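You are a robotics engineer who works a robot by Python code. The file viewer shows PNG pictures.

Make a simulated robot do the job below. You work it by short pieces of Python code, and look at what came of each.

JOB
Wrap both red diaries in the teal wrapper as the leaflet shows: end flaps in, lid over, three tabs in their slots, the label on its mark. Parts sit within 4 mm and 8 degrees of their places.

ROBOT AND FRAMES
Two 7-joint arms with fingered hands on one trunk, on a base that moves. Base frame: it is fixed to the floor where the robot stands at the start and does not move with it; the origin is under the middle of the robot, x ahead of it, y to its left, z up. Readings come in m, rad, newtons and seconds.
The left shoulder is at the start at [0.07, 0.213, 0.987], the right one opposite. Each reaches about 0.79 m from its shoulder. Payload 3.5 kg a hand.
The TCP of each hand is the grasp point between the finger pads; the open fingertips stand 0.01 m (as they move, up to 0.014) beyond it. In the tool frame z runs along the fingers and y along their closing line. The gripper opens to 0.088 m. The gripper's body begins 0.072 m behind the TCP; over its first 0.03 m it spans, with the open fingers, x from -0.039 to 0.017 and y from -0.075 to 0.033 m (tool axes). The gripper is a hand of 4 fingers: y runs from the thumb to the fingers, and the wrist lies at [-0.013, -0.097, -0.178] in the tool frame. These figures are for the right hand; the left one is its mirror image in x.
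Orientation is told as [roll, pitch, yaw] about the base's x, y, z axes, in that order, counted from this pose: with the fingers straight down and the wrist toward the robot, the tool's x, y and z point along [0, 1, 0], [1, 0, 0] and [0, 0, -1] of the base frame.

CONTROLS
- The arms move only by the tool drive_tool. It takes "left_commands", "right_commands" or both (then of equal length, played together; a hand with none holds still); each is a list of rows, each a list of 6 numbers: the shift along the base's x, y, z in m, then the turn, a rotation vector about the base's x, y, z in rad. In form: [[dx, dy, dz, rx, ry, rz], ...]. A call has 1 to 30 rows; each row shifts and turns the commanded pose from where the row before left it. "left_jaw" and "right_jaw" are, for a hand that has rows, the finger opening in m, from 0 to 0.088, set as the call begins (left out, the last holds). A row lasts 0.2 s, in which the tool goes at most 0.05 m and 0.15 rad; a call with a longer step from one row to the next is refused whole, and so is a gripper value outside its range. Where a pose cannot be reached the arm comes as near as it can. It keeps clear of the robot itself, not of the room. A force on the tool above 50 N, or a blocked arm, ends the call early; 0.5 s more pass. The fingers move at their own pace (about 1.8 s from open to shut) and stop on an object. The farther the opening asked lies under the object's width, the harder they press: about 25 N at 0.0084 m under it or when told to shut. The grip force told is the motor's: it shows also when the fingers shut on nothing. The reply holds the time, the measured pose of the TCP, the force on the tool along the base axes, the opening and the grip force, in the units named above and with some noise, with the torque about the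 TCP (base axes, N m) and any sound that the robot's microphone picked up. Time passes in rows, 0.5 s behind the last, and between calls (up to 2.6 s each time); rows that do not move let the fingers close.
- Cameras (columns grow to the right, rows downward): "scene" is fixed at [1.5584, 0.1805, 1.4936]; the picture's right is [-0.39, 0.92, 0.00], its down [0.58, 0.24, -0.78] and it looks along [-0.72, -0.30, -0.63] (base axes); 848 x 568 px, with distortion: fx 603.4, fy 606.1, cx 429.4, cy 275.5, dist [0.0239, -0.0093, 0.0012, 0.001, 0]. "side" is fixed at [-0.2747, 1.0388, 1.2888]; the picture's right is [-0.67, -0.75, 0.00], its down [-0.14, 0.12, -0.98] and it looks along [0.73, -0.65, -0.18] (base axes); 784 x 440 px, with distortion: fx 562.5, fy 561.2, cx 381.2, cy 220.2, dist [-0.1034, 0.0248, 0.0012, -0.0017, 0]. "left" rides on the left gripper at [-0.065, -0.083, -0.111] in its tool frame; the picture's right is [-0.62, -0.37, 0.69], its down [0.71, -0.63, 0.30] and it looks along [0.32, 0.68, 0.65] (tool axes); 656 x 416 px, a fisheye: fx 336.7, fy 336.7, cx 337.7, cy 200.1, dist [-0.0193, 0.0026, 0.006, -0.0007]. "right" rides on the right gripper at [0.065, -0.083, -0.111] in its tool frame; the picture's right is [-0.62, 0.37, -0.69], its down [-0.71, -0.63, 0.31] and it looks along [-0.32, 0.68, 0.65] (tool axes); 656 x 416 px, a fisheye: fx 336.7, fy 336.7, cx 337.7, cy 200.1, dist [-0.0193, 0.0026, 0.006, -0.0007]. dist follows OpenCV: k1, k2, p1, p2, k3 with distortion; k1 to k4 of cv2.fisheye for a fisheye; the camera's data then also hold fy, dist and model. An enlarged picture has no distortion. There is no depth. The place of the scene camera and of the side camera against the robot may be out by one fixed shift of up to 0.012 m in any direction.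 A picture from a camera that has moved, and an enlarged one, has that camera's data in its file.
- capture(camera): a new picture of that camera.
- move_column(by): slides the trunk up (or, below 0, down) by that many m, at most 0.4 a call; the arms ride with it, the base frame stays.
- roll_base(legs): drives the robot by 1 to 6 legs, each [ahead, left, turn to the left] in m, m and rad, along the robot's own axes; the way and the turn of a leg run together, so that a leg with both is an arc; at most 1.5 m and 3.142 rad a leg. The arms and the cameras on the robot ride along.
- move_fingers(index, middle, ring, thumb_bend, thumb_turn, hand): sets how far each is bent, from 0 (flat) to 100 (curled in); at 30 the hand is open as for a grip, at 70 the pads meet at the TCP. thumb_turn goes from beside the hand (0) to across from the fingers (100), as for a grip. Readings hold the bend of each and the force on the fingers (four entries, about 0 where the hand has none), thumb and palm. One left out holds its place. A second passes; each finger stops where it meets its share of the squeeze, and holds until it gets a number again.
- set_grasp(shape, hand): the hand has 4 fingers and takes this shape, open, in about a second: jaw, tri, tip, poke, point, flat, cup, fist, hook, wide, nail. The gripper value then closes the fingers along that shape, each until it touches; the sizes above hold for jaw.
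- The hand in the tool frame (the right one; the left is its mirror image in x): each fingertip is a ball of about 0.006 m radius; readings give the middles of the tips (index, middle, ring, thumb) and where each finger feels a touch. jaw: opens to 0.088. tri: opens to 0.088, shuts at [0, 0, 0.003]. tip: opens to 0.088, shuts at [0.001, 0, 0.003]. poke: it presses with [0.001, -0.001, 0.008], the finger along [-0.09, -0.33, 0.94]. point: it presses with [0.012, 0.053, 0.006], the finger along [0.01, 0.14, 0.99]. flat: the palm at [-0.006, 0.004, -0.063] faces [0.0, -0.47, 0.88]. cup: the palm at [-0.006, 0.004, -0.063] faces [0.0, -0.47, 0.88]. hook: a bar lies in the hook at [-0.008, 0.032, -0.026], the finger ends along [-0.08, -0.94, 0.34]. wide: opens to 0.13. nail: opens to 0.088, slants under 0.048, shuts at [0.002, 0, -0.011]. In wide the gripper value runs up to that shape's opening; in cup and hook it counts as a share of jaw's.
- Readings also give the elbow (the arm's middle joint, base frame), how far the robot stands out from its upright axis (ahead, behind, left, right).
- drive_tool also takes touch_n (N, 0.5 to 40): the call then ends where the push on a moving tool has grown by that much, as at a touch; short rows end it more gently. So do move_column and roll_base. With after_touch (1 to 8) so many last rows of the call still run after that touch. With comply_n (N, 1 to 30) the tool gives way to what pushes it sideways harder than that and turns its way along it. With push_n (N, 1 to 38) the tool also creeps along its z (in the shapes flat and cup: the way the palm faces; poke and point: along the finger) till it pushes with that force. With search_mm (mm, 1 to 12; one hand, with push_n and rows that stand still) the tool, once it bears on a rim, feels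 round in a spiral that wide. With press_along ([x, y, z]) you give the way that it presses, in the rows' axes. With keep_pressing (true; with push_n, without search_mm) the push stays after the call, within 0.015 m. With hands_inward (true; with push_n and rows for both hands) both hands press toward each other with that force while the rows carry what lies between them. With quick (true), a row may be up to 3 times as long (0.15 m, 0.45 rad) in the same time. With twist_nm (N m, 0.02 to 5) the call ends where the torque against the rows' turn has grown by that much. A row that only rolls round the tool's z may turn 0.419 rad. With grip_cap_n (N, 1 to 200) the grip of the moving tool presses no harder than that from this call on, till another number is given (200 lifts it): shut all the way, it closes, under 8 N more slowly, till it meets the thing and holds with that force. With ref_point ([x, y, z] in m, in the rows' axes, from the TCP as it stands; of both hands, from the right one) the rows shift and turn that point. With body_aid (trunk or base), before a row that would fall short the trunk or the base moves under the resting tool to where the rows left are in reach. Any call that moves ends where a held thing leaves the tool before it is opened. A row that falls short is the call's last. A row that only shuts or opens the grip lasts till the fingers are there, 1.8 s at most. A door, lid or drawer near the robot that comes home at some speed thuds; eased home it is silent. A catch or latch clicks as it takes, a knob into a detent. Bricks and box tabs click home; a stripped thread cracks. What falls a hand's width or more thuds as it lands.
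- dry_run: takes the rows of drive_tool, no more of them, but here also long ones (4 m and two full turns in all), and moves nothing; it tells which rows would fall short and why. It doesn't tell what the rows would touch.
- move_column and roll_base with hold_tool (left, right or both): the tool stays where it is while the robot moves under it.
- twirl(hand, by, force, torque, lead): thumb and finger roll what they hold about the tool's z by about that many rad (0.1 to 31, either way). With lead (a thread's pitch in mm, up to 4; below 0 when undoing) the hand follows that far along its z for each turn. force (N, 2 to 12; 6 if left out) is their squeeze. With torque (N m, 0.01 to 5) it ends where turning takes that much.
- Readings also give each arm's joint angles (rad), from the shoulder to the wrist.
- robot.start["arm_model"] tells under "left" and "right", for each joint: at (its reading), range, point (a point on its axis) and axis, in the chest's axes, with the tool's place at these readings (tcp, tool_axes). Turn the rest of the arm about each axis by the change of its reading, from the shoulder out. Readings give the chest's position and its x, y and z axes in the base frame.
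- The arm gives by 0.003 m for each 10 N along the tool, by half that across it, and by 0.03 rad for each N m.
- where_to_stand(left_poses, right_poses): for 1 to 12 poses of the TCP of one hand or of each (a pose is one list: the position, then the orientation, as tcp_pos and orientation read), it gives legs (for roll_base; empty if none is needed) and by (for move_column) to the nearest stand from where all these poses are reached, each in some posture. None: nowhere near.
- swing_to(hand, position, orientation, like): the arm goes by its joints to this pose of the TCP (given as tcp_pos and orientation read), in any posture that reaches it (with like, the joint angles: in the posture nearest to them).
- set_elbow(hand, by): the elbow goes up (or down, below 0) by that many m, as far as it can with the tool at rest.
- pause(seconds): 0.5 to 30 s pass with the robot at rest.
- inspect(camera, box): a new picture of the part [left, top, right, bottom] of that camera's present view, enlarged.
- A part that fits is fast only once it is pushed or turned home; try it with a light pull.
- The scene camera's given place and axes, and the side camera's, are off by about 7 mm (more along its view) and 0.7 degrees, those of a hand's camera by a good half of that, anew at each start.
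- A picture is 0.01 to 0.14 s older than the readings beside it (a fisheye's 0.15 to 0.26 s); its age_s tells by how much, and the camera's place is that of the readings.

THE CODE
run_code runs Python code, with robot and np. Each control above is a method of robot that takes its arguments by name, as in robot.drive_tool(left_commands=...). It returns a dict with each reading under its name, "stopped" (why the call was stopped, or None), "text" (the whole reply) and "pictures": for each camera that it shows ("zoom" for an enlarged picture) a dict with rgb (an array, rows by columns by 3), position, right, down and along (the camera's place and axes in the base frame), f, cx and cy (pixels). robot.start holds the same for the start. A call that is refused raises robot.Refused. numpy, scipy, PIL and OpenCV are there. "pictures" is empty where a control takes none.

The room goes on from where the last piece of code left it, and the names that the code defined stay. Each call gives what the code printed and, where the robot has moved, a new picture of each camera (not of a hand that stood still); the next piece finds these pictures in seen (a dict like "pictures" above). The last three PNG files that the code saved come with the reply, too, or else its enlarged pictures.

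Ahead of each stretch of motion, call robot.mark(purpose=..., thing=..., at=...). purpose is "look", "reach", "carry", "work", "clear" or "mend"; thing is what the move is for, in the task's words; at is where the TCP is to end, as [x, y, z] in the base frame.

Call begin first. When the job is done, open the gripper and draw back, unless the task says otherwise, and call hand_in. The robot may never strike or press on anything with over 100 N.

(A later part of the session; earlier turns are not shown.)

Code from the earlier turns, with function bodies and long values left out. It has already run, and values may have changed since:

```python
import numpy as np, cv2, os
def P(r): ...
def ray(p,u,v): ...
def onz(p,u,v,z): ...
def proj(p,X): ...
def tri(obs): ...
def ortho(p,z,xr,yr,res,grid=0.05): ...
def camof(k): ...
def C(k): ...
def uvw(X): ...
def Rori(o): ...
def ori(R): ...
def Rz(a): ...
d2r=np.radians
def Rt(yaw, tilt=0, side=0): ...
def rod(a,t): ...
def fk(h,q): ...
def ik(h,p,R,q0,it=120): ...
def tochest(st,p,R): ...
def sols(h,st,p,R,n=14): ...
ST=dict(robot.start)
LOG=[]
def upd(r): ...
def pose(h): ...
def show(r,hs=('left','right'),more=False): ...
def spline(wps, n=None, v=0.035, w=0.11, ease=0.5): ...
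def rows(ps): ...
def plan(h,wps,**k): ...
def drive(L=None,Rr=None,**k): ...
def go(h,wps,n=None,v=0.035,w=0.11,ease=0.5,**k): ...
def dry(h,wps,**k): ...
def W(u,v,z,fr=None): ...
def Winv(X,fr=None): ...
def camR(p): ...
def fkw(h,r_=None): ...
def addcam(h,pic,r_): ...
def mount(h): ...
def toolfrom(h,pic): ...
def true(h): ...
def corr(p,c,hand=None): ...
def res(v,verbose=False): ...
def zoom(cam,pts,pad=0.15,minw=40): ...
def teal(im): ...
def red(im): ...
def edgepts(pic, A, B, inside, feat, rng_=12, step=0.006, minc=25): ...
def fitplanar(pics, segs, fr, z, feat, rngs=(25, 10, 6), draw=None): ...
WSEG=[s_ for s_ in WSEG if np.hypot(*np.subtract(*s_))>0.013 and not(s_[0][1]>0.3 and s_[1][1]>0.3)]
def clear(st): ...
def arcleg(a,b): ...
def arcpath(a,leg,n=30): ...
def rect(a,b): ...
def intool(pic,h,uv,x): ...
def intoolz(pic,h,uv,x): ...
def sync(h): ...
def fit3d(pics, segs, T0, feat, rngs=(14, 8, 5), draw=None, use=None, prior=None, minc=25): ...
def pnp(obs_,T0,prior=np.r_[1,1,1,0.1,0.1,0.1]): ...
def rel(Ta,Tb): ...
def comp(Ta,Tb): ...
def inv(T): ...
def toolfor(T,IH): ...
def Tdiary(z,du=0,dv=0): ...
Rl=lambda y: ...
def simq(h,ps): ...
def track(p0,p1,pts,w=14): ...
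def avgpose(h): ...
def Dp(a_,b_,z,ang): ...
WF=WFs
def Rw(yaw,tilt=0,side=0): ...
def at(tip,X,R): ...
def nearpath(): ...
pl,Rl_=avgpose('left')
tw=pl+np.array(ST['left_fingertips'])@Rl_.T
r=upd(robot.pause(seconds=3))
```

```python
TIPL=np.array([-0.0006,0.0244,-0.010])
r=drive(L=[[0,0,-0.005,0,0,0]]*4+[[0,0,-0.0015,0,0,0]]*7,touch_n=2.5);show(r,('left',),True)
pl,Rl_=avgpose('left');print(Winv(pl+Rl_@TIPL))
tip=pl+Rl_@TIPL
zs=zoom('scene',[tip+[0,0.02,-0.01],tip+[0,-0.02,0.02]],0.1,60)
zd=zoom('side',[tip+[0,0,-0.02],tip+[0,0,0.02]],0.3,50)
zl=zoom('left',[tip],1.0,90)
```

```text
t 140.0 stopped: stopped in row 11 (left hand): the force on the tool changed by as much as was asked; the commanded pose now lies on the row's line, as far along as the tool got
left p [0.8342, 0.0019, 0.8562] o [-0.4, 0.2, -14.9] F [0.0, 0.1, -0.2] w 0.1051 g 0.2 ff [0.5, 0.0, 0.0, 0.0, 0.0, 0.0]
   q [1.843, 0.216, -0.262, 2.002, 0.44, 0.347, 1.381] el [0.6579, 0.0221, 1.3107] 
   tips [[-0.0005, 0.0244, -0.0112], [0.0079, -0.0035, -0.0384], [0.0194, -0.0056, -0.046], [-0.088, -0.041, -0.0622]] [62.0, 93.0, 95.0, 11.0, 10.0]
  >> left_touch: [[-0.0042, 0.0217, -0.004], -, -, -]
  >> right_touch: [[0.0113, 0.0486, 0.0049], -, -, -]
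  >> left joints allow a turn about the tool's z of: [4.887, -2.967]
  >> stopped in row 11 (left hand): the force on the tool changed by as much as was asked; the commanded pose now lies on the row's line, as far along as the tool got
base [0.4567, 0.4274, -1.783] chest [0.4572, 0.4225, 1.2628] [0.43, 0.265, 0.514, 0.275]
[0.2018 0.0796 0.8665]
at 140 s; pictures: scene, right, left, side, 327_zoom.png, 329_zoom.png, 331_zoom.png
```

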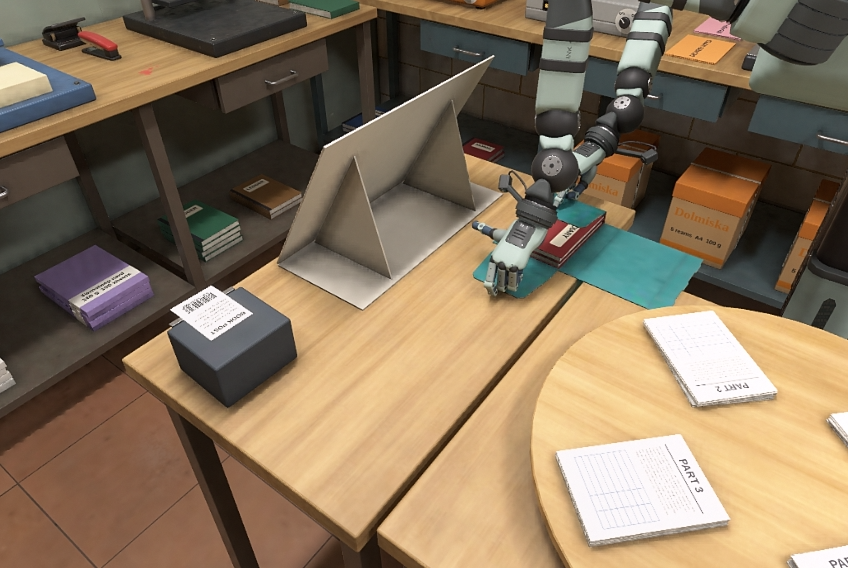

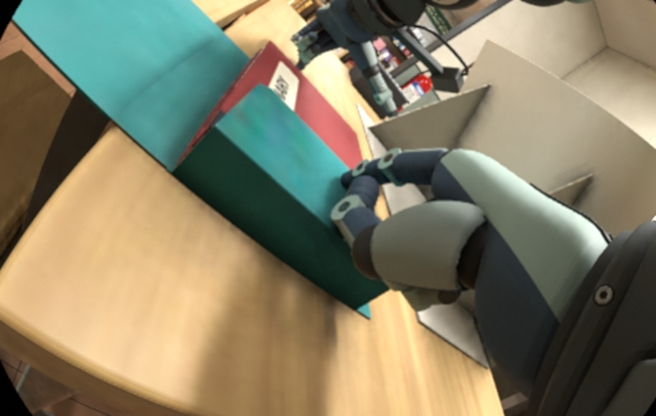

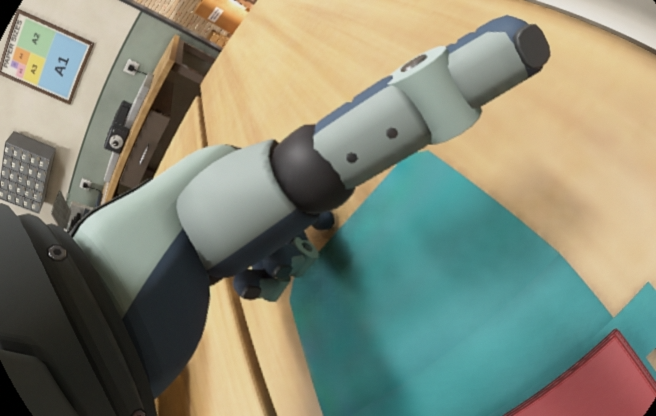

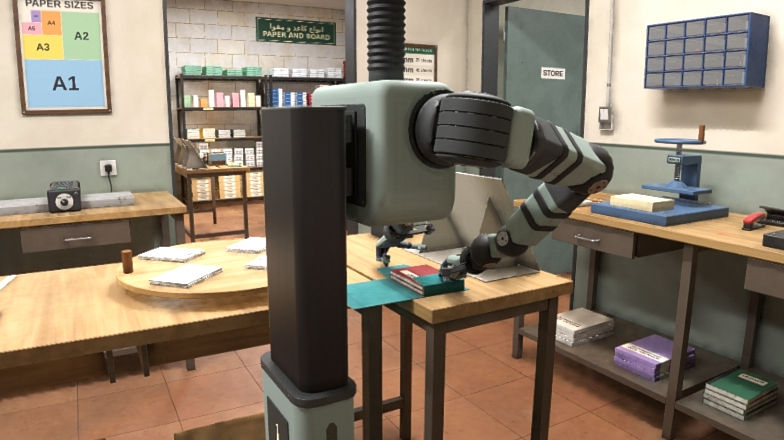

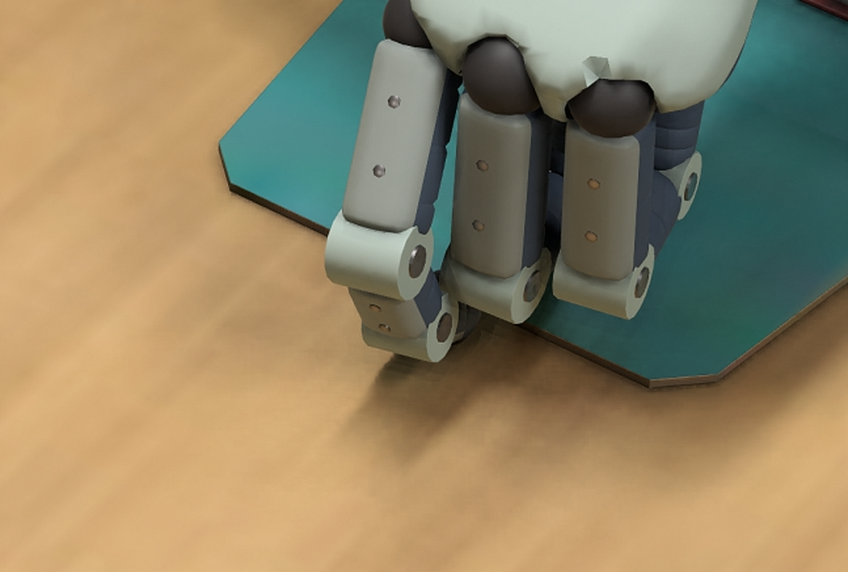

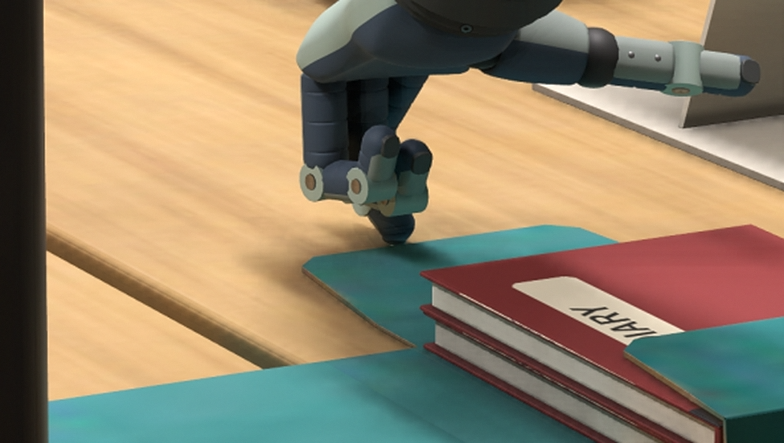

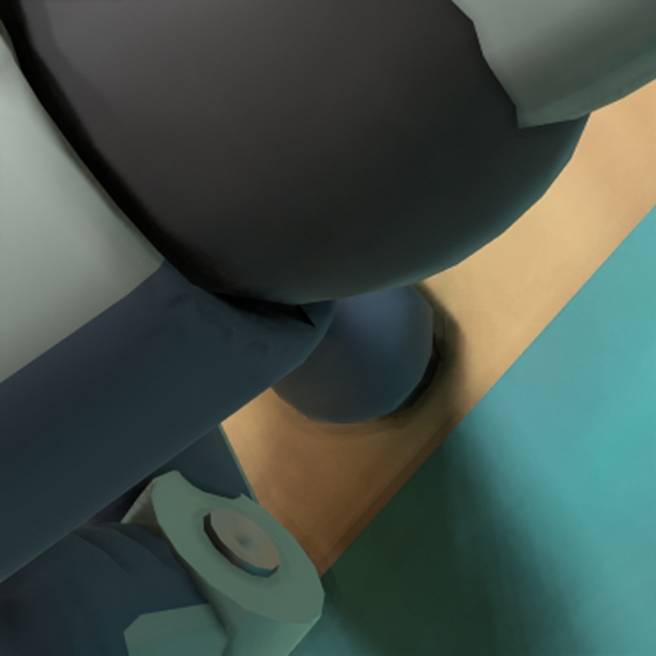

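```python
import inspect as _i
from PIL import Image
z1=zoom('scene',[W(-0.1,0,0.86),W(0.24,0,0.86),W(0.24,0.2,0.86),W(-0.1,0.3,0.86),W(0.2,0.05,0.98)])
Image.fromarray(z1['rgb']).save('a.png')
z2=robot.capture(camera='left')['pictures']['left']
Image.fromarray(z2['rgb']).save('b.png')
z3=zoom('side',[W(-0.1,0,0.86),W(0.24,0,0.86),W(0.24,0.2,0.86),W(-0.1,0.3,0.86),W(0.2,0.05,0.98)])
Image.fromarray(z3['rgb']).save('c.png')
print(ST['left_fingertips'],ST['left_bend'],ST['left_joint angles'])
```

```text
[[-0.0005, 0.0244, -0.0112], [0.0079, -0.0035, -0.0384], [0.0194, -0.0056, -0.046], [-0.088, -0.041, -0.0622]] [62.0, 93.0, 95.0, 11.0, 10.0] [1.843, 0.216, -0.262, 2.002, 0.44, 0.347, 1.381]
at 140 s; pictures: a.png, b.png, c.png
```

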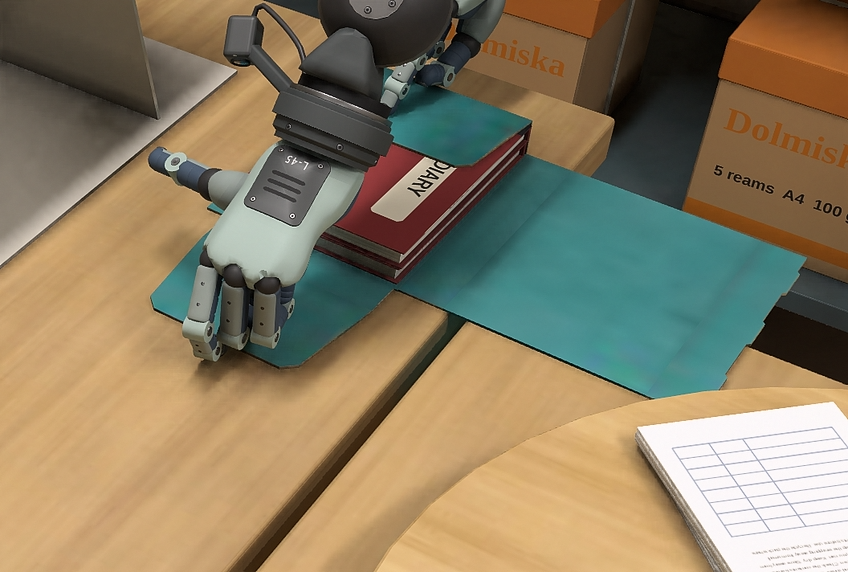

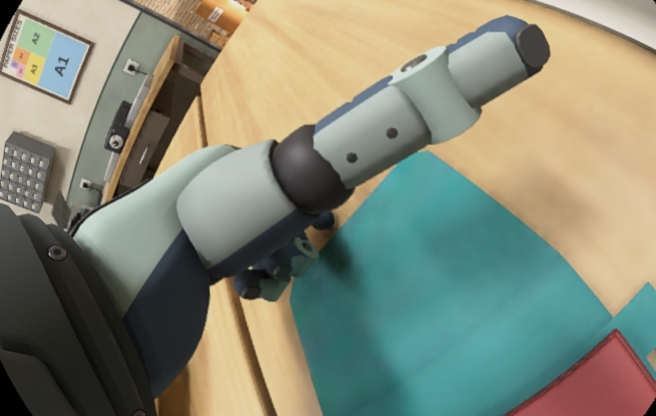

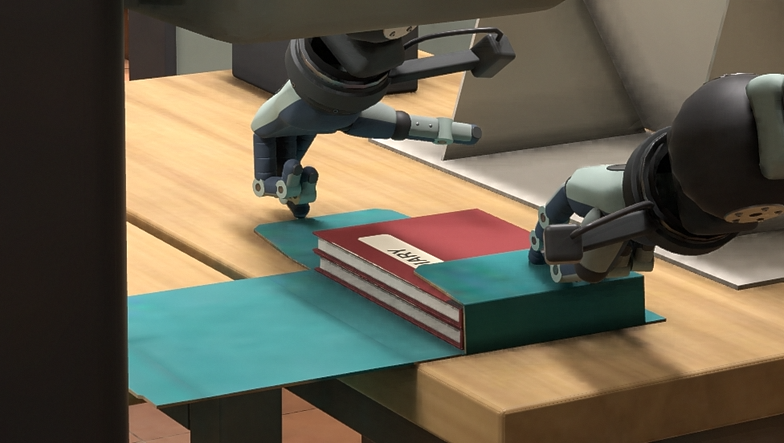

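```python
eu=np.array([np.cos(WF[1]),np.sin(WF[1]),0]);ev=np.array([-eu[1],eu[0],0]);ez=np.array([0,0,1.])
def tipL():
    p,R=avgpose('left');return Winv(p+R@np.array(ST['left_fingertips'][0]))
def tipR():
    p,R=avgpose('right');return Winv(p+R@np.array(ST['right_fingertips'][0]))
def Fw(h,mean=False):
    F=np.array(ST[h+('_mean force' if mean else '_contact_force')]);return np.array([F@eu,F@ev,F[2]]).round(2)
p,R=pose('left')
robot.mark(purpose='work',thing='far end flap of the wrapper',at=(p-0.012*eu).tolist())
rw=[[0]*6]*2+[np.r_[-0.002*eu,0,0,0].tolist()]*6+[[0]*6]*2
r=drive(L=rw,push_n=3)
show(r,more=False);print(tipL(),Fw('left'),Fw('right'),ST['left_touch'],ST['left_fingertips'][0])
z1=zoom('scene',[W(0.15,0.04,0.86),W(0.22,0.04,0.86),W(0.22,0.12,0.86),W(0.15,0.12,0.89)])
Image.fromarray(z1['rgb']).save('a.png')
z3=zoom('side',[W(0.15,0.04,0.86),W(0.22,0.04,0.86),W(0.22,0.12,0.86),W(0.15,0.12,0.89)])
Image.fromarray(z3['rgb']).save('c.png')
```

```text
t 142.1 stopped: None
left p [0.8238, 0.0051, 0.8569] o [-0.4, -0.1, -15.4] F [3.0, -1.4, 3.6] w 0.1077 g 2.5 ff [5.0, 0.0, 0.0, 0.1, 0.0, 0.0]
right p [0.5728, 0.0424, 0.8728] o [0.1, -22.1, -27.1] F [1.2, -0.5, 2.2] w 0.0807 g 0.0 ff [2.6, 0.0, 0.0, 0.1, 0.1, 0.0]
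  >> left_mean force: [2.89, -1.31, 3.48]
  >> left_touch: [[-0.0006, 0.0256, -0.005], -, -, -]
  >> right_mean force: [0.2, -0.05, 3.14]
  >> right_touch: [[0.0109, 0.0498, 0.0039], -, -, -]
  >> left joints allow a turn about the tool's z of: [4.887, -2.967]
[0.1943 0.0783 0.8672] [ 3.26 -0.58  3.6 ] [ 1.29 -0.17  2.2 ] [[-0.0006, 0.0256, -0.005], None, None, None] [-0.0014, 0.0269, -0.0106]
at 142 s; pictures: scene, left, side, a.png, c.png
```

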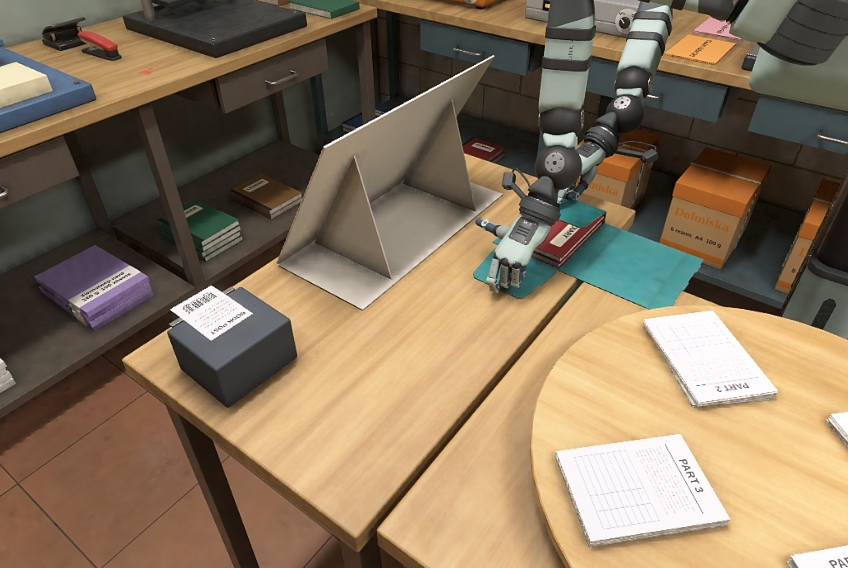

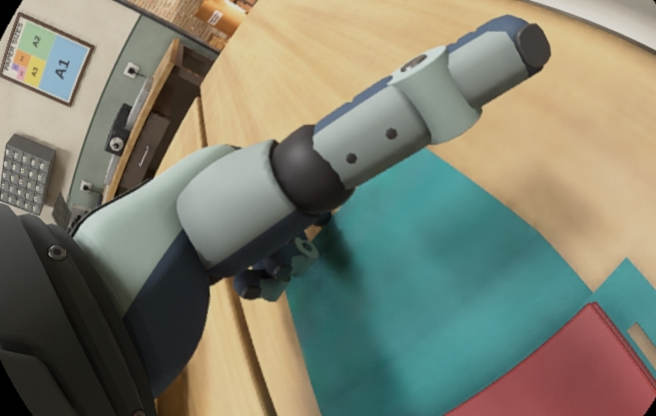

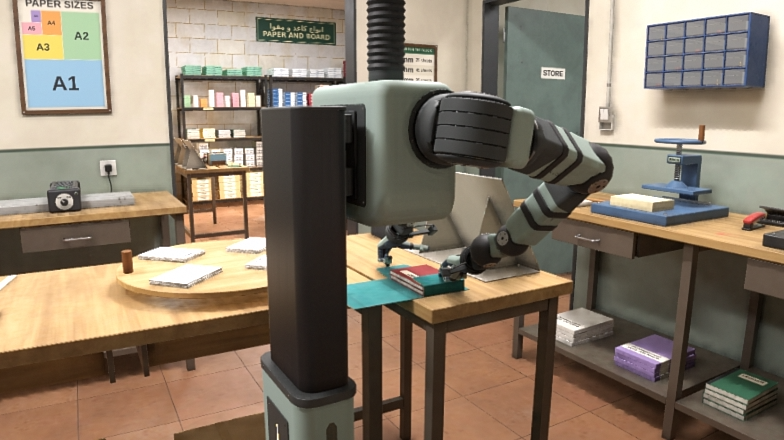

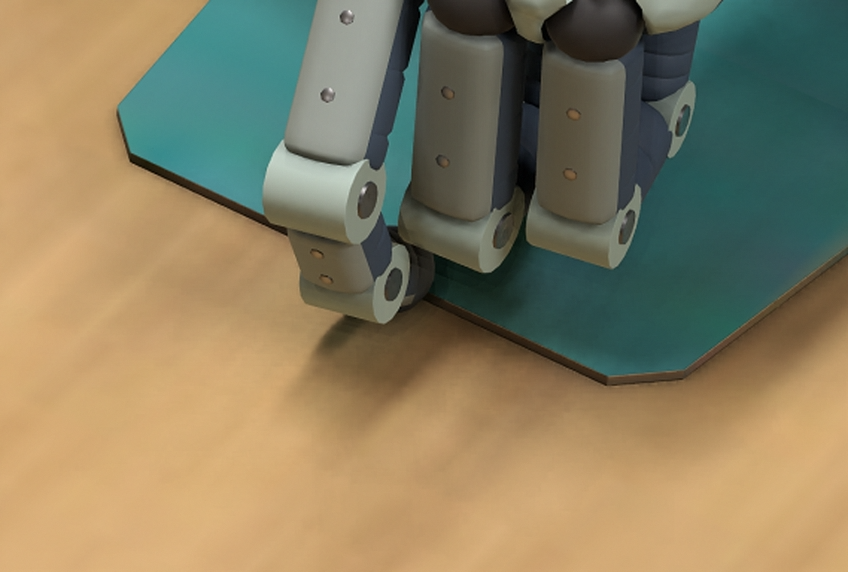

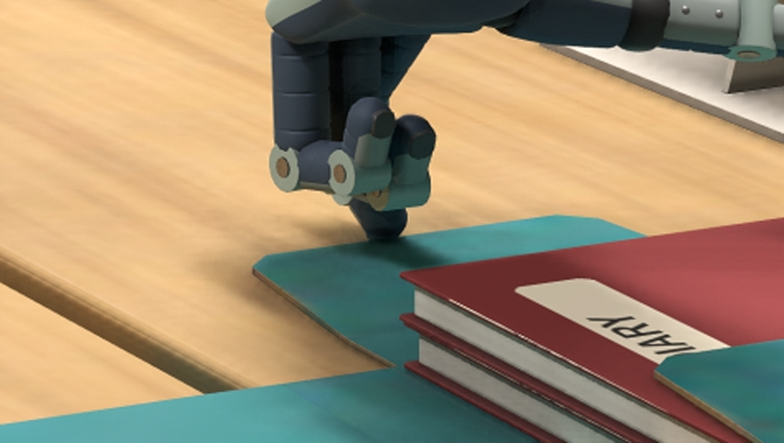

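```python
rw=[np.r_[-0.0013*eu,0,0,0].tolist()]*3+[[0]*6]*2
r=drive(L=rw,push_n=3)
show(r,more=False);print(tipL(),Fw('left',1),Fw('right',1),ST['left_touch'],ST['left_fingertips'][0],ST['left_wrist_torque'])
z1=zoom('scene',[W(0.17,0.05,0.86),W(0.21,0.05,0.86),W(0.21,0.12,0.86),W(0.17,0.12,0.88)])
Image.fromarray(z1['rgb']).save('a.png')
z3=zoom('side',[W(0.17,0.04,0.86),W(0.22,0.04,0.86),W(0.22,0.12,0.86),W(0.17,0.12,0.88)])
Image.fromarray(z3['rgb']).save('c.png')
p,R=avgpose('left')
z2=zoom('left',[p+R@np.array(ST['left_fingertips'][0])+d for d in (0.02*ev,-0.02*ev,0.02*eu,-0.02*eu)])
Image.fromarray(z2['rgb']).save('b.png')
```

```text
t 143.5 stopped: None
left p [0.8191, 0.0076, 0.8566] o [-0.4, -0.1, -15.4] F [4.5, -0.5, 3.1] w 0.1096 g 2.9 ff [5.5, 0.0, 0.0, 0.0, 0.0, 0.0]
right p [0.5717, 0.0426, 0.8741] o [0.1, -22.2, -27.3] F [-1.7, -0.6, 3.9] w 0.0001 g 0.0 ff [3.4, 0.1, 0.0, 0.0, 0.1, 0.1]
  >> left_mean force: [3.92, -1.29, 3.83]
  >> left_touch: [[0.0007, 0.0263, -0.0054], -, -, -]
  >> right_mean force: [-1.19, 0.32, 3.48]
  >> right_touch: [[0.0119, 0.0496, 0.0035], -, -, -]
  >> left joints allow a turn about the tool's z of: [4.887, -2.967]
[0.1916 0.0808 0.8668] [ 4.12 -0.24  3.83] [-1.23  0.    3.48] [[0.0007, 0.0263, -0.0054], None, None, None] [0.0007, 0.0294, -0.01] [-0.04, -0.07, 0.0]
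at 144 s; pictures: scene, right, left, side, a.png, c.png, b.png
```

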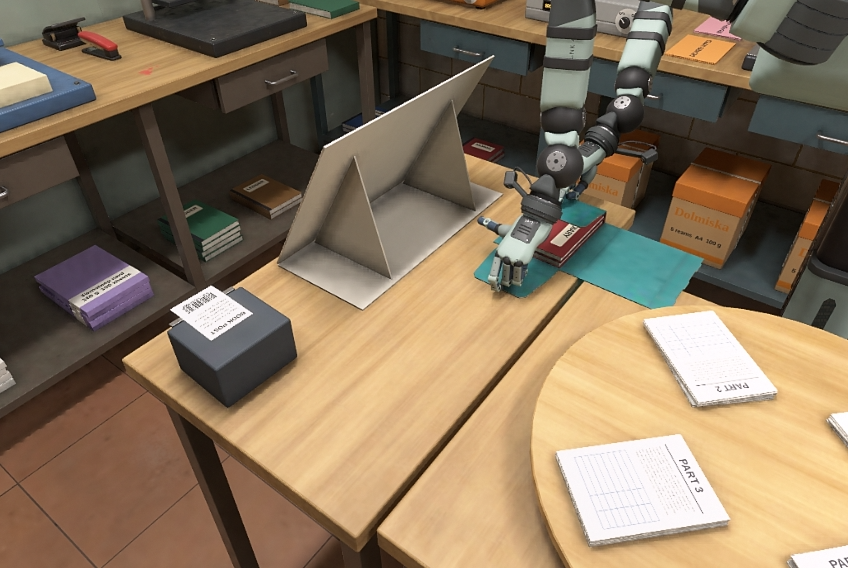

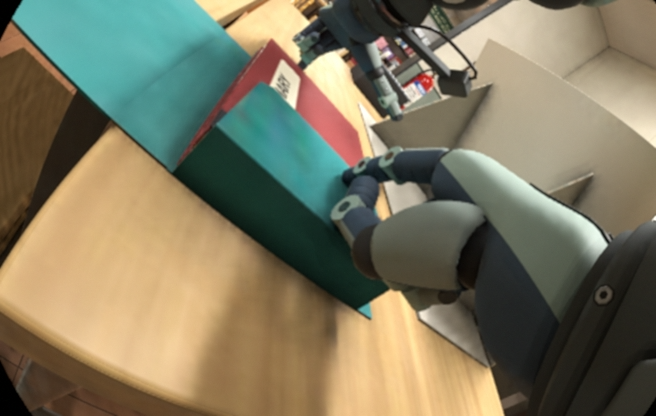

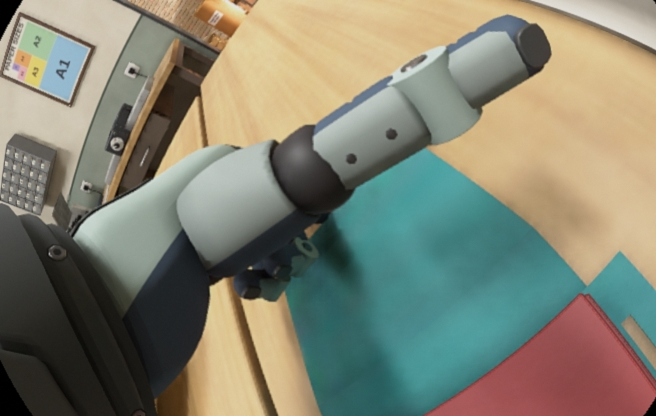

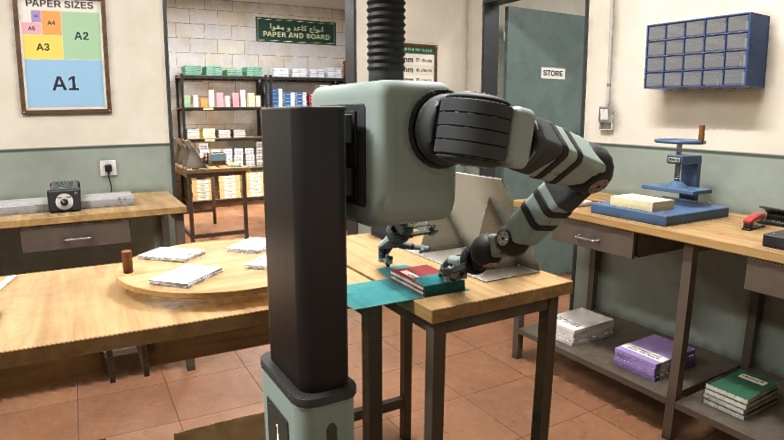

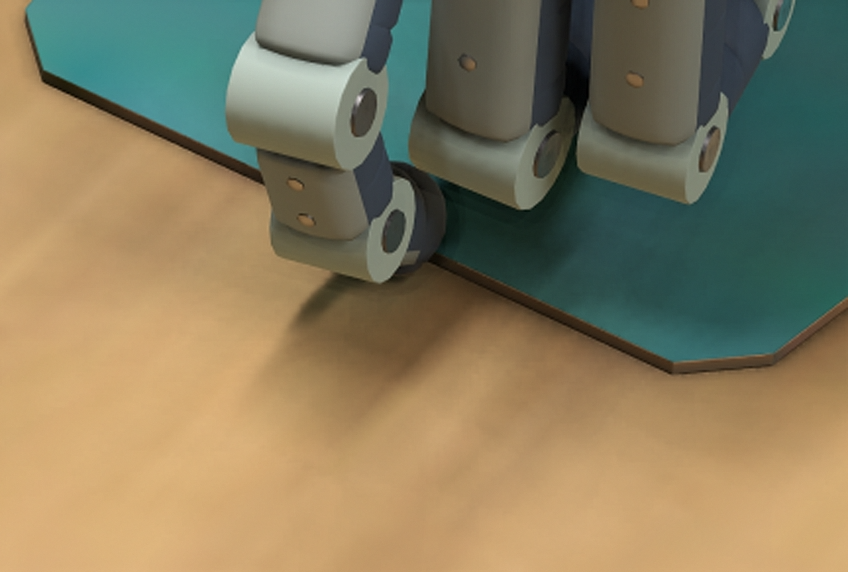

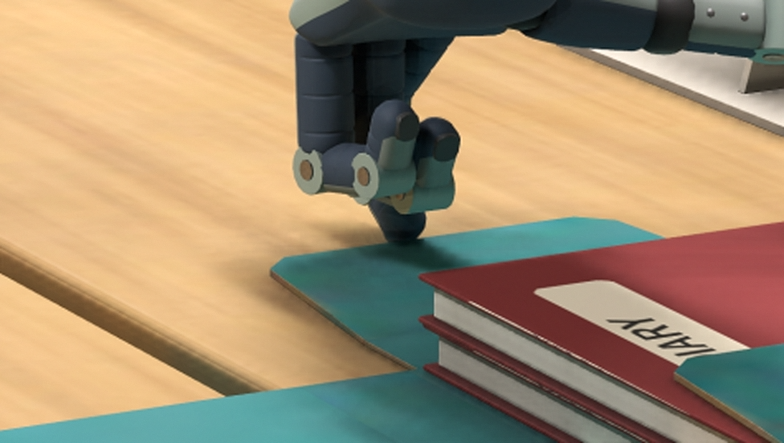

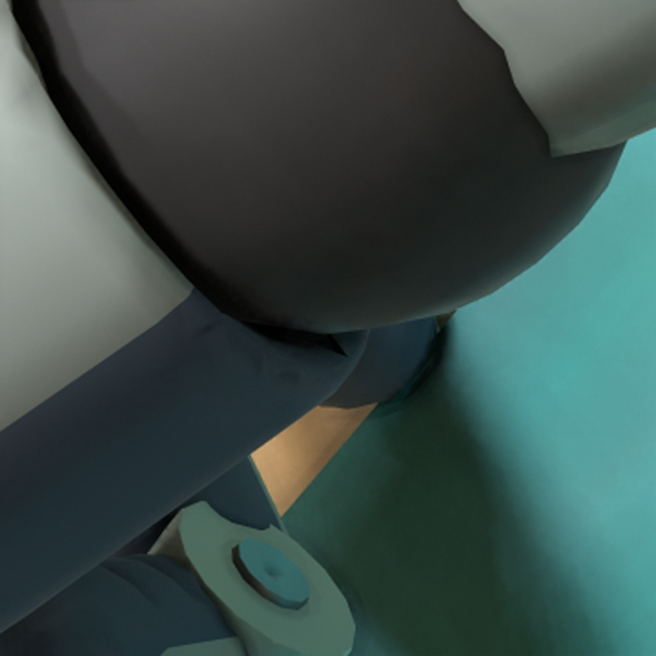

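```python
p,R=pose('left')
robot.mark(purpose='work',thing='far end flap of the wrapper',at=(p+0.012*ez).tolist())
L=[[0]*6]+[np.r_[0.002*ez-0.0001*eu,0,0,0].tolist()]*3+[np.r_[0.003*ez-0.0003*eu,0,0,0].tolist()]*2
Rr=[[0,0,-0.0015,0,0,0]]*2
r=drive(L=L,Rr=Rr)
show(r,more=False);print(tipL(),Fw('left'),Fw('right'),ST['left_touch'],ST['left_fingertips'][0],ST['left_wrist_torque'],ST['right_fingertips'])
z1=zoom('scene',[W(0.17,0.05,0.86),W(0.21,0.05,0.86),W(0.21,0.12,0.86),W(0.17,0.12,0.88)])
Image.fromarray(z1['rgb']).save('a.png')
z3=zoom('side',[W(0.17,0.04,0.86),W(0.22,0.04,0.86),W(0.22,0.12,0.86),W(0.17,0.12,0.88)])
Image.fromarray(z3['rgb']).save('c.png')
```

```text
t 145.2 stopped: None
left p [0.8185, 0.0074, 0.8682] o [-0.4, 0.2, -15.4] F [2.7, -1.3, 0.3] w 0.11 g 1.4 ff [3.0, 0.1, 0.0, 0.1, 0.1, 0.0]
right p [0.5723, 0.0433, 0.8701] o [0.2, -22.2, -27.2] F [-1.9, 1.0, 5.6] w 0.0001 g 0.1 ff [4.6, 0.0, 0.0, 0.1, 1.0, 0.0]
  >> left_touch: [[0.0031, 0.0274, -0.0039], -, -, -]
  >> right_touch: [[0.011, 0.0522, 0.0037], -, -, [0.0135, 0.0066, -0.0152]]
  >> left joints allow a turn about the tool's z of: [4.887, -2.967]
  >> right joints allow a turn about the tool's z of: [1.745, -1.571]
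[0.1906 0.0807 0.8775] [ 2.94 -0.56  0.3 ] [-2.09  0.48  5.6 ] [[0.0031, 0.0274, -0.0039], None, None, None] [0.0007, 0.0294, -0.01] [0.0, 0.01, -0.03] [[0.0103, 0.0534, 0.0005], [-0.0077, -0.0055, -0.0484], [-0.0213, -0.0083, -0.0523], [0.0151, 0.0268, -0.0224]]
at 145 s; pictures: scene, left, side, a.png, c.png
```

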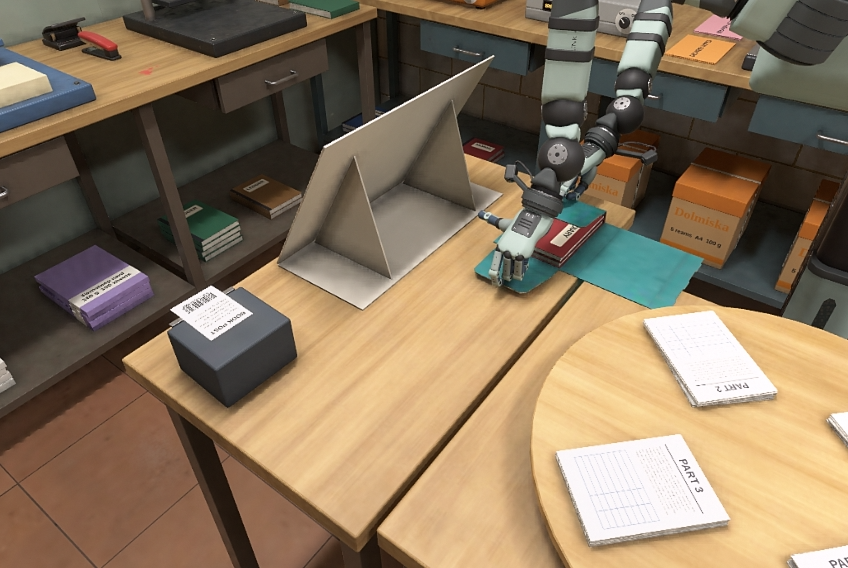

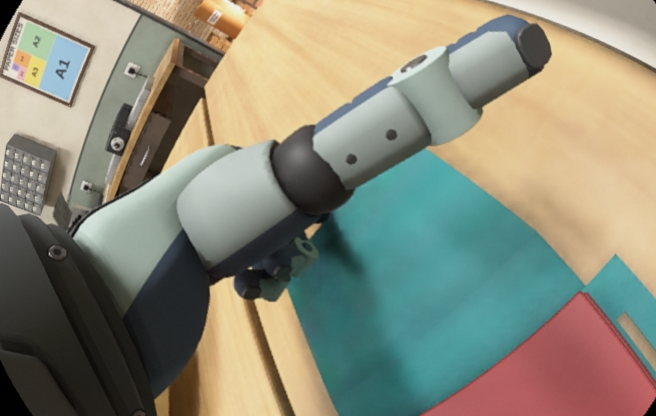

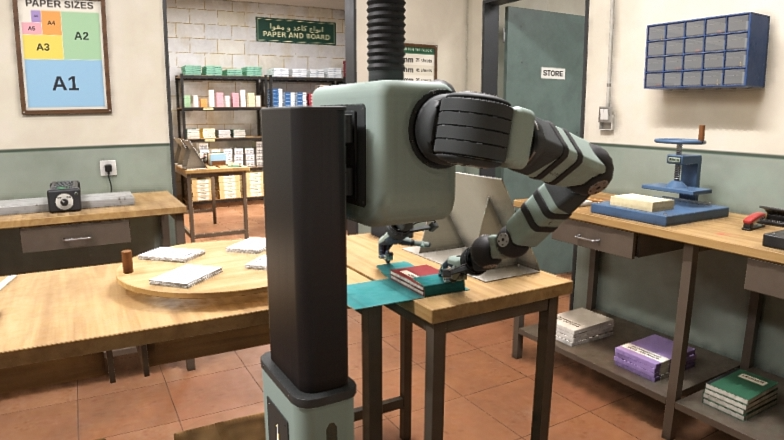

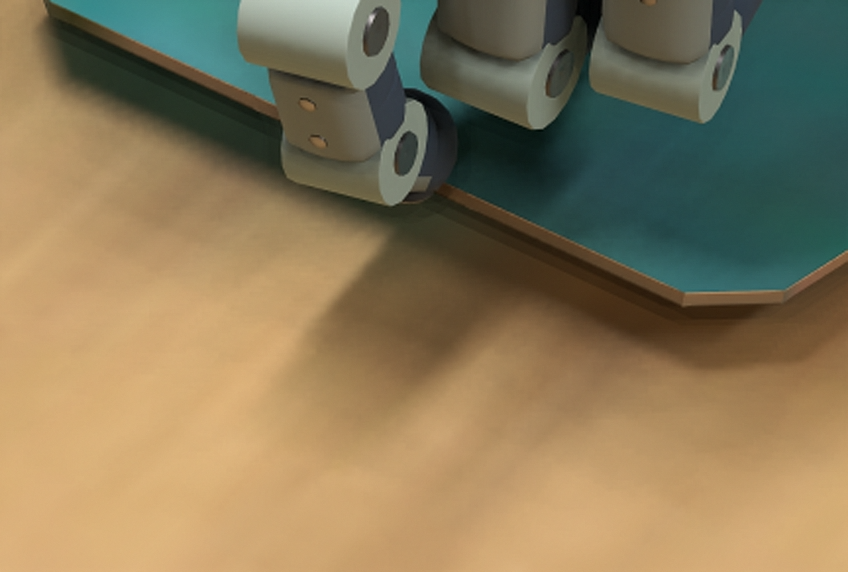

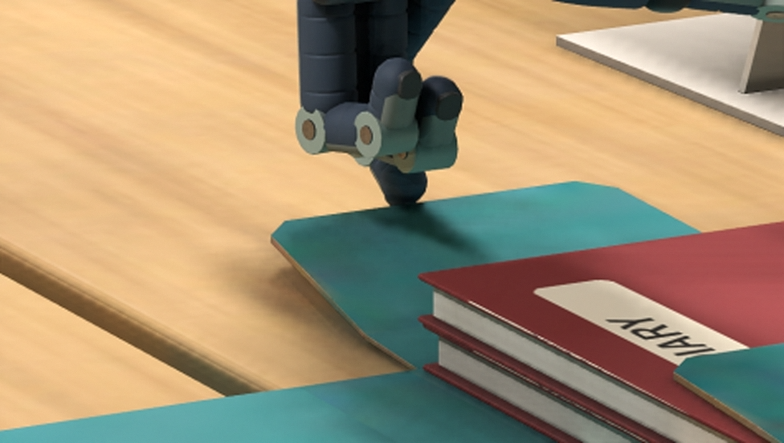

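```python
p0,R0=pose('left')
H1=np.array([0.087,0.862]);c0=np.array([0.1886,0.8714]);r0=np.linalg.norm(c0-H1);th0=np.degrees(np.arctan2(*(c0-H1)[::-1]));print(r0,th0)
def off(th):
    F=3.4*np.array([np.cos(d2r(th)),np.sin(d2r(th))])+0.8*np.array([np.sin(d2r(th)),-np.cos(d2r(th))])
    return np.array([0.026*(F[0]*0.06-F[1]*0.012)+0.00015*F[0],0.0004*F[1]])
off0=np.array([0.0054,0.0001])
def cmd(th):
    r=r0-0.0009*min(1,(th-th0)/20)
    return H1+r*np.array([np.cos(d2r(th)),np.sin(d2r(th))])-off(th)
ths=[th0,8,12,17,23,29,35,41,46,50]
cs=[c0-off0]+[cmd(t) for t in ths[1:]]
L=[np.r_[(b-a)[0]*eu+(b-a)[1]*ez,0,0,0].tolist() for a,b in zip(cs[:-1],cs[1:])]
print(np.round(cs,4))
robot.mark(purpose='work',thing='far end flap of the wrapper',at=(p0+np.sum(L,0)[:3]).tolist())
r=drive(L=L)
show(r,more=False);print(tipL(),Fw('left'),Fw('right'),ST['left_touch'],ST['left_fingertips'][0],ST['left_wrist_torque'])
z1=zoom('scene',[W(0.05,0.0,0.86),W(0.21,0.0,0.86),W(0.21,0.15,0.86),W(0.1,0.12,0.98)])
Image.fromarray(z1['rgb']).save('a.png')
z3=zoom('side',[W(0.05,0.0,0.86),W(0.21,0.0,0.86),W(0.21,0.15,0.86),W(0.05,0.12,0.98)])
Image.fromarray(z3['rgb']).save('c.png')
```

```text
0.10203391592994948 5.285939391700575
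[[0.1832 0.8713]
 [0.1819 0.8763]
 [0.1805 0.8832]
 [0.1782 0.8916]
 [0.1745 0.9013]
 [0.17   0.9107]
 [0.1647 0.9195]
 [0.1585 0.9277]
 [0.1528 0.934 ]
 [0.1479 0.9386]]
t 147.5 stopped: None
left p [0.7829, 0.0176, 0.9355] o [-0.4, 0.2, -15.4] F [1.5, 0.6, -0.3] w 0.109 g 0.1 ff [0.1, 0.1, 0.1, 0.0, 0.0, 0.1]
right p [0.5726, 0.0435, 0.8702] o [0.2, -22.3, -27.2] F [-1.3, 1.1, 6.1] w 0.0001 g 0.0 ff [3.7, 0.0, 0.1, 0.1, 2.6, 0.0]
  >> right_touch: [[0.0122, 0.0516, 0.0034], -, -, [0.0139, 0.0053, -0.0159]]
  >> left joints allow a turn about the tool's z of: [0.524, -2.793]
[0.1526 0.0809 0.9447] [ 1.3   0.97 -0.3 ] [-1.54  0.73  6.1 ] [[0.0031, 0.0274, -0.0039], None, None, None] [0.0004, 0.0288, -0.0094] [0.03, -0.01, 0.01]
at 147 s; pictures: scene, left, side, a.png, c.png
```

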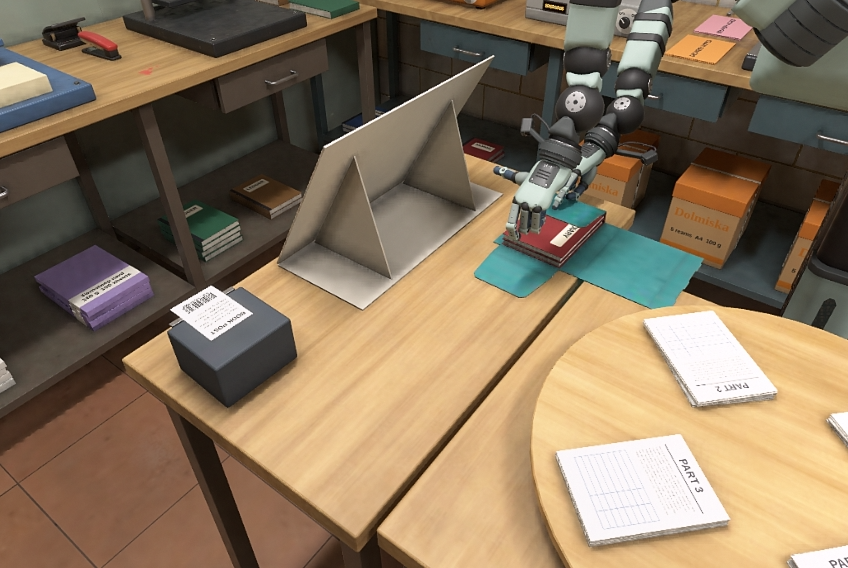

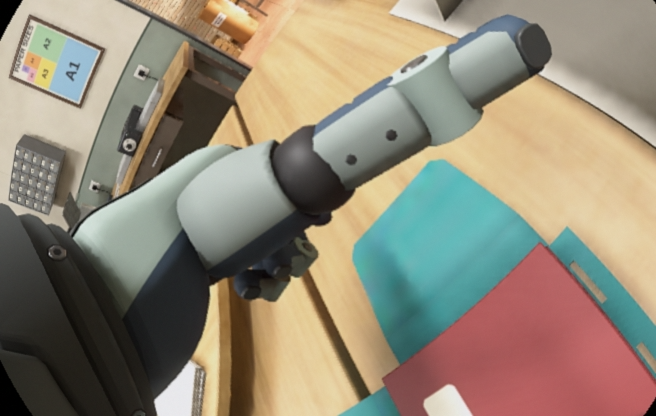

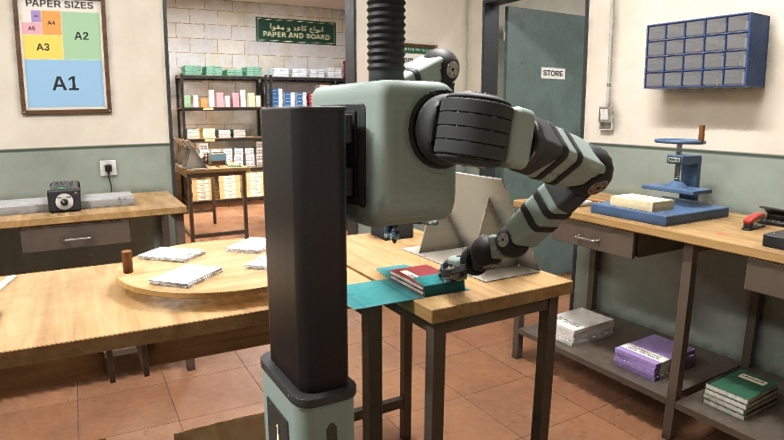

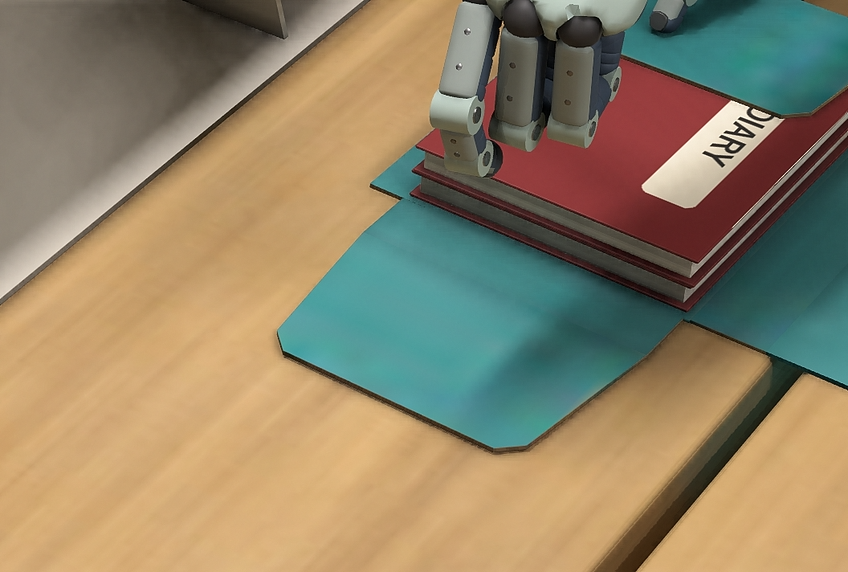

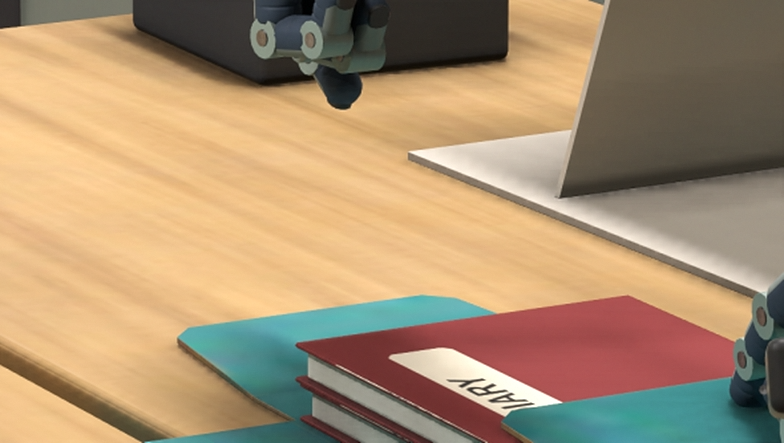

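```python
for r_ in LOG[-14:]:
    print(r_['t'],'R',r_['right_tcp_pos'],r_['right_finger forces'],r_['right_contact_force'],r_.get('right_touch'),'| L',r_['left_finger forces'][0],r_['left_bend'],r_['left_fingertips'][0],r_['left_joint angles'],r_['chest position'])
print(WSEG)
p,R=avgpose('left');T=p+R@np.array(ST['left_fingertips'][0])
box=[T+d for d in (0.018*ez,-0.012*ez,0.02*eu,-0.012*eu,0.012*ev,-0.012*ev)]
for nm,cam in (('a','right'),('b','side'),('c','scene')):
    z=zoom(cam,box,minw=20);im=z['rgb'].copy()
    uv=proj(z,[T])[0];import cv2
    cv2.circle(im,(int(uv[0]),int(uv[1])),int(0.006*z['f']/np.linalg.norm(T-z['position'])),(255,0,0),1)
    im=(255*(im/255.)**0.6).astype(np.uint8)
    Image.fromarray(im).save(nm+'.png')
```

```text
119.8 R [0.5694, 0.0422, 0.8728] [3.8, 0.1, 0.0, 0.0, 0.1, 0.0] [-1.7, 0.8, 3.4] [[0.0125, 0.0515, 0.0036], None, None, None] | L 0.0 [33.0, 33.0, 34.0, 38.0, 98.0] [-0.005, 0.0452, 0.0031] [2.567, 0.234, 0.045, 1.927, 0.808, -1.208, 2.403] [0.4563, 0.4246, 1.055]
121.1 R [0.5694, 0.0423, 0.8728] [4.7, 0.0, 0.0, 0.0, 0.0, 0.0] [-0.9, -0.6, 4.3] [[0.0123, 0.0525, 0.003], None, None, None] | L 0.0 [33.0, 33.0, 34.0, 37.0, 98.0] [-0.005, 0.0452, 0.0031] [2.569, 0.234, 0.044, 1.929, 0.808, -1.206, 2.402] [0.4562, 0.4247, 1.055]
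122.2 R [0.571, 0.0436, 0.8776] [1.2, 0.0, 0.0, 0.0, 0.0, 0.0] [-0.2, -0.4, 1.4] [[0.0109, 0.0477, 0.0048], None, None, None] | L 0.0 [33.0, 33.0, 34.0, 34.0, 98.0] [-0.005, 0.0452, 0.0031] [2.63, 0.176, 0.007, 1.911, 0.834, -1.293, 2.328] [0.4566, 0.4243, 1.055]
125.8 R [0.5714, 0.0432, 0.8773] [0.7, 0.1, 0.0, 0.0, 0.0, 0.0] [0.7, 0.2, 1.5] [[0.0121, 0.0509, 0.0043], None, None, None] | L 0.1 [33.0, 33.0, 34.0, 34.0, 98.0] [-0.005, 0.0452, 0.0031] [2.056, 0.358, 0.141, 1.789, 0.646, -0.838, 2.585] [0.4559, 0.4213, 1.2628]
126.7 R [0.5713, 0.0431, 0.8778] [0.9, 0.0, 0.0, 0.0, 0.1, 0.0] [0.5, -0.1, 0.8] [[0.0116, 0.0505, 0.0052], None, None, None] | L 0.0 [31.0, 91.0, 93.0, 34.0, 98.0] [0.0002, 0.0489, 0.0021] [2.058, 0.358, 0.141, 1.791, 0.646, -0.84, 2.583] [0.4559, 0.4212, 1.2628]
131.2 R [0.5725, 0.0429, 0.8713] [9.0, 0.1, 0.1, 0.1, 0.0, 0.0] [-0.4, 0.7, 8.6] [[0.0119, 0.0516, 0.003], None, None, None] | L 0.0 [62.0, 93.0, 95.0, 42.0, 100.0] [-0.0006, 0.0244, -0.01] [1.981, 0.197, -0.298, 2.087, 0.435, 0.298, 1.342] [0.4568, 0.423, 1.2629]
132.5 R [0.5728, 0.0428, 0.8712] [7.7, 0.0, 0.0, 0.1, 1.3, 0.1] [1.3, -0.4, 8.5] [[0.0124, 0.0509, 0.0032], None, None, [0.0139, 0.0073, -0.0162]] | L 0.0 [62.0, 93.0, 95.0, 18.0, 100.0] [-0.0006, 0.0244, -0.01] [1.981, 0.197, -0.298, 2.087, 0.435, 0.298, 1.342] [0.4571, 0.4228, 1.2629]
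134.0 R [0.5728, 0.0428, 0.8716] [9.0, 0.0, 0.1, 0.1, 0.0, 0.0] [0.5, -0.2, 8.9] [[0.0124, 0.0513, 0.003], None, None, None] | L 0.0 [62.0, 93.0, 95.0, 18.0, 82.0] [-0.0006, 0.0244, -0.01] [1.939, 0.208, -0.29, 2.07, 0.431, 0.332, 1.351] [0.4569, 0.4229, 1.2629]
137.0 R [0.5727, 0.043, 0.8714] [8.9, 0.1, 0.1, 0.0, 0.1, 0.1] [0.2, 0.5, 8.7] [[0.0116, 0.0511, 0.0027], None, None, None] | L 0.0 [62.0, 93.0, 95.0, 6.0, 40.0] [-0.0006, 0.0244, -0.01] [1.939, 0.208, -0.29, 2.07, 0.429, 0.332, 1.351] [0.4569, 0.423, 1.2629]
140.0 R [0.5743, 0.0421, 0.8744] [4.6, 0.1, 0.0, 0.1, 0.0, 0.0] [1.0, -0.2, 5.0] [[0.0113, 0.0486, 0.0049], None, None, None] | L 0.5 [62.0, 93.0, 95.0, 11.0, 10.0] [-0.0005, 0.0244, -0.0112] [1.843, 0.216, -0.262, 2.002, 0.44, 0.347, 1.381] [0.4572, 0.4225, 1.2628]
142.1 R [0.5728, 0.0424, 0.8728] [2.6, 0.0, 0.0, 0.1, 0.1, 0.0] [1.2, -0.5, 2.2] [[0.0109, 0.0498, 0.0039], None, None, None] | L 5.0 [58.0, 93.0, 95.0, 9.0, 10.0] [-0.0014, 0.0269, -0.0106] [1.84, 0.192, -0.239, 2.019, 0.468, 0.353, 1.415] [0.4573, 0.4231, 1.2624]
143.5 R [0.5717, 0.0426, 0.8741] [3.4, 0.1, 0.0, 0.0, 0.1, 0.1] [-1.7, -0.6, 3.9] [[0.0119, 0.0496, 0.0035], None, None, None] | L 5.5 [55.0, 93.0, 95.0, 8.0, 10.0] [0.0007, 0.0294, -0.01] [1.84, 0.182, -0.229, 2.028, 0.476, 0.353, 1.429] [0.4569, 0.4233, 1.2624]
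145.2 R [0.5723, 0.0433, 0.8701] [4.6, 0.0, 0.0, 0.1, 1.0, 0.0] [-1.9, 1.0, 5.6] [[0.011, 0.0522, 0.0037], None, None, [0.0135, 0.0066, -0.0152]] | L 3.0 [54.0, 93.0, 95.0, 8.0, 10.0] [0.0007, 0.0294, -0.01] [1.881, 0.182, -0.237, 2.059, 0.469, 0.347, 1.414] [0.4569, 0.4232, 1.2624]
147.5 R [0.5726, 0.0435, 0.8702] [3.7, 0.0, 0.1, 0.1, 2.6, 0.0] [-1.3, 1.1, 6.1] [[0.0122, 0.0516, 0.0034], None, None, [0.0139, 0.0053, -0.0159]] | L 0.1 [56.0, 93.0, 95.0, 7.0, 10.0] [0.0004, 0.0288, -0.0094] [2.126, 0.075, -0.197, 2.274, 0.517, 0.269, 1.468] [0.4557, 0.4237, 1.2628]
[((0.088, 0), (0.088, 0.0143)), ((0.088, 0.0143), (0.1143, 0.0144)), ((0.1143, 0.0144), (0.1812, 0.0224)), ((0.1895, 0.0304), (0.1895, 0.1141)), ((0.1815, 0.122), (0.1143, 0.1303)), ((0.1143, 0.1303), (0.088, 0.1304)), ((0.088, 0.1304), (0.0878, 0.3103)), ((-0.0878, 0.3103), (-0.088, 0.1304)), ((-0.088, 0.1304), (-0.1143, 0.1303)), ((-0.1143, 0.1303), (-0.1815, 0.122)), ((-0.1895, 0.1141), (-0.1895, 0.0304)), ((-0.1812, 0.0224), (-0.1143, 0.0144)), ((-0.1143, 0.0144), (-0.088, 0.0143)), ((-0.088, 0.0143), (-0.088, 0)), ((-0.088, 0), (0.088, 0))]
at 147 s; pictures: a.png, b.png, c.png
```

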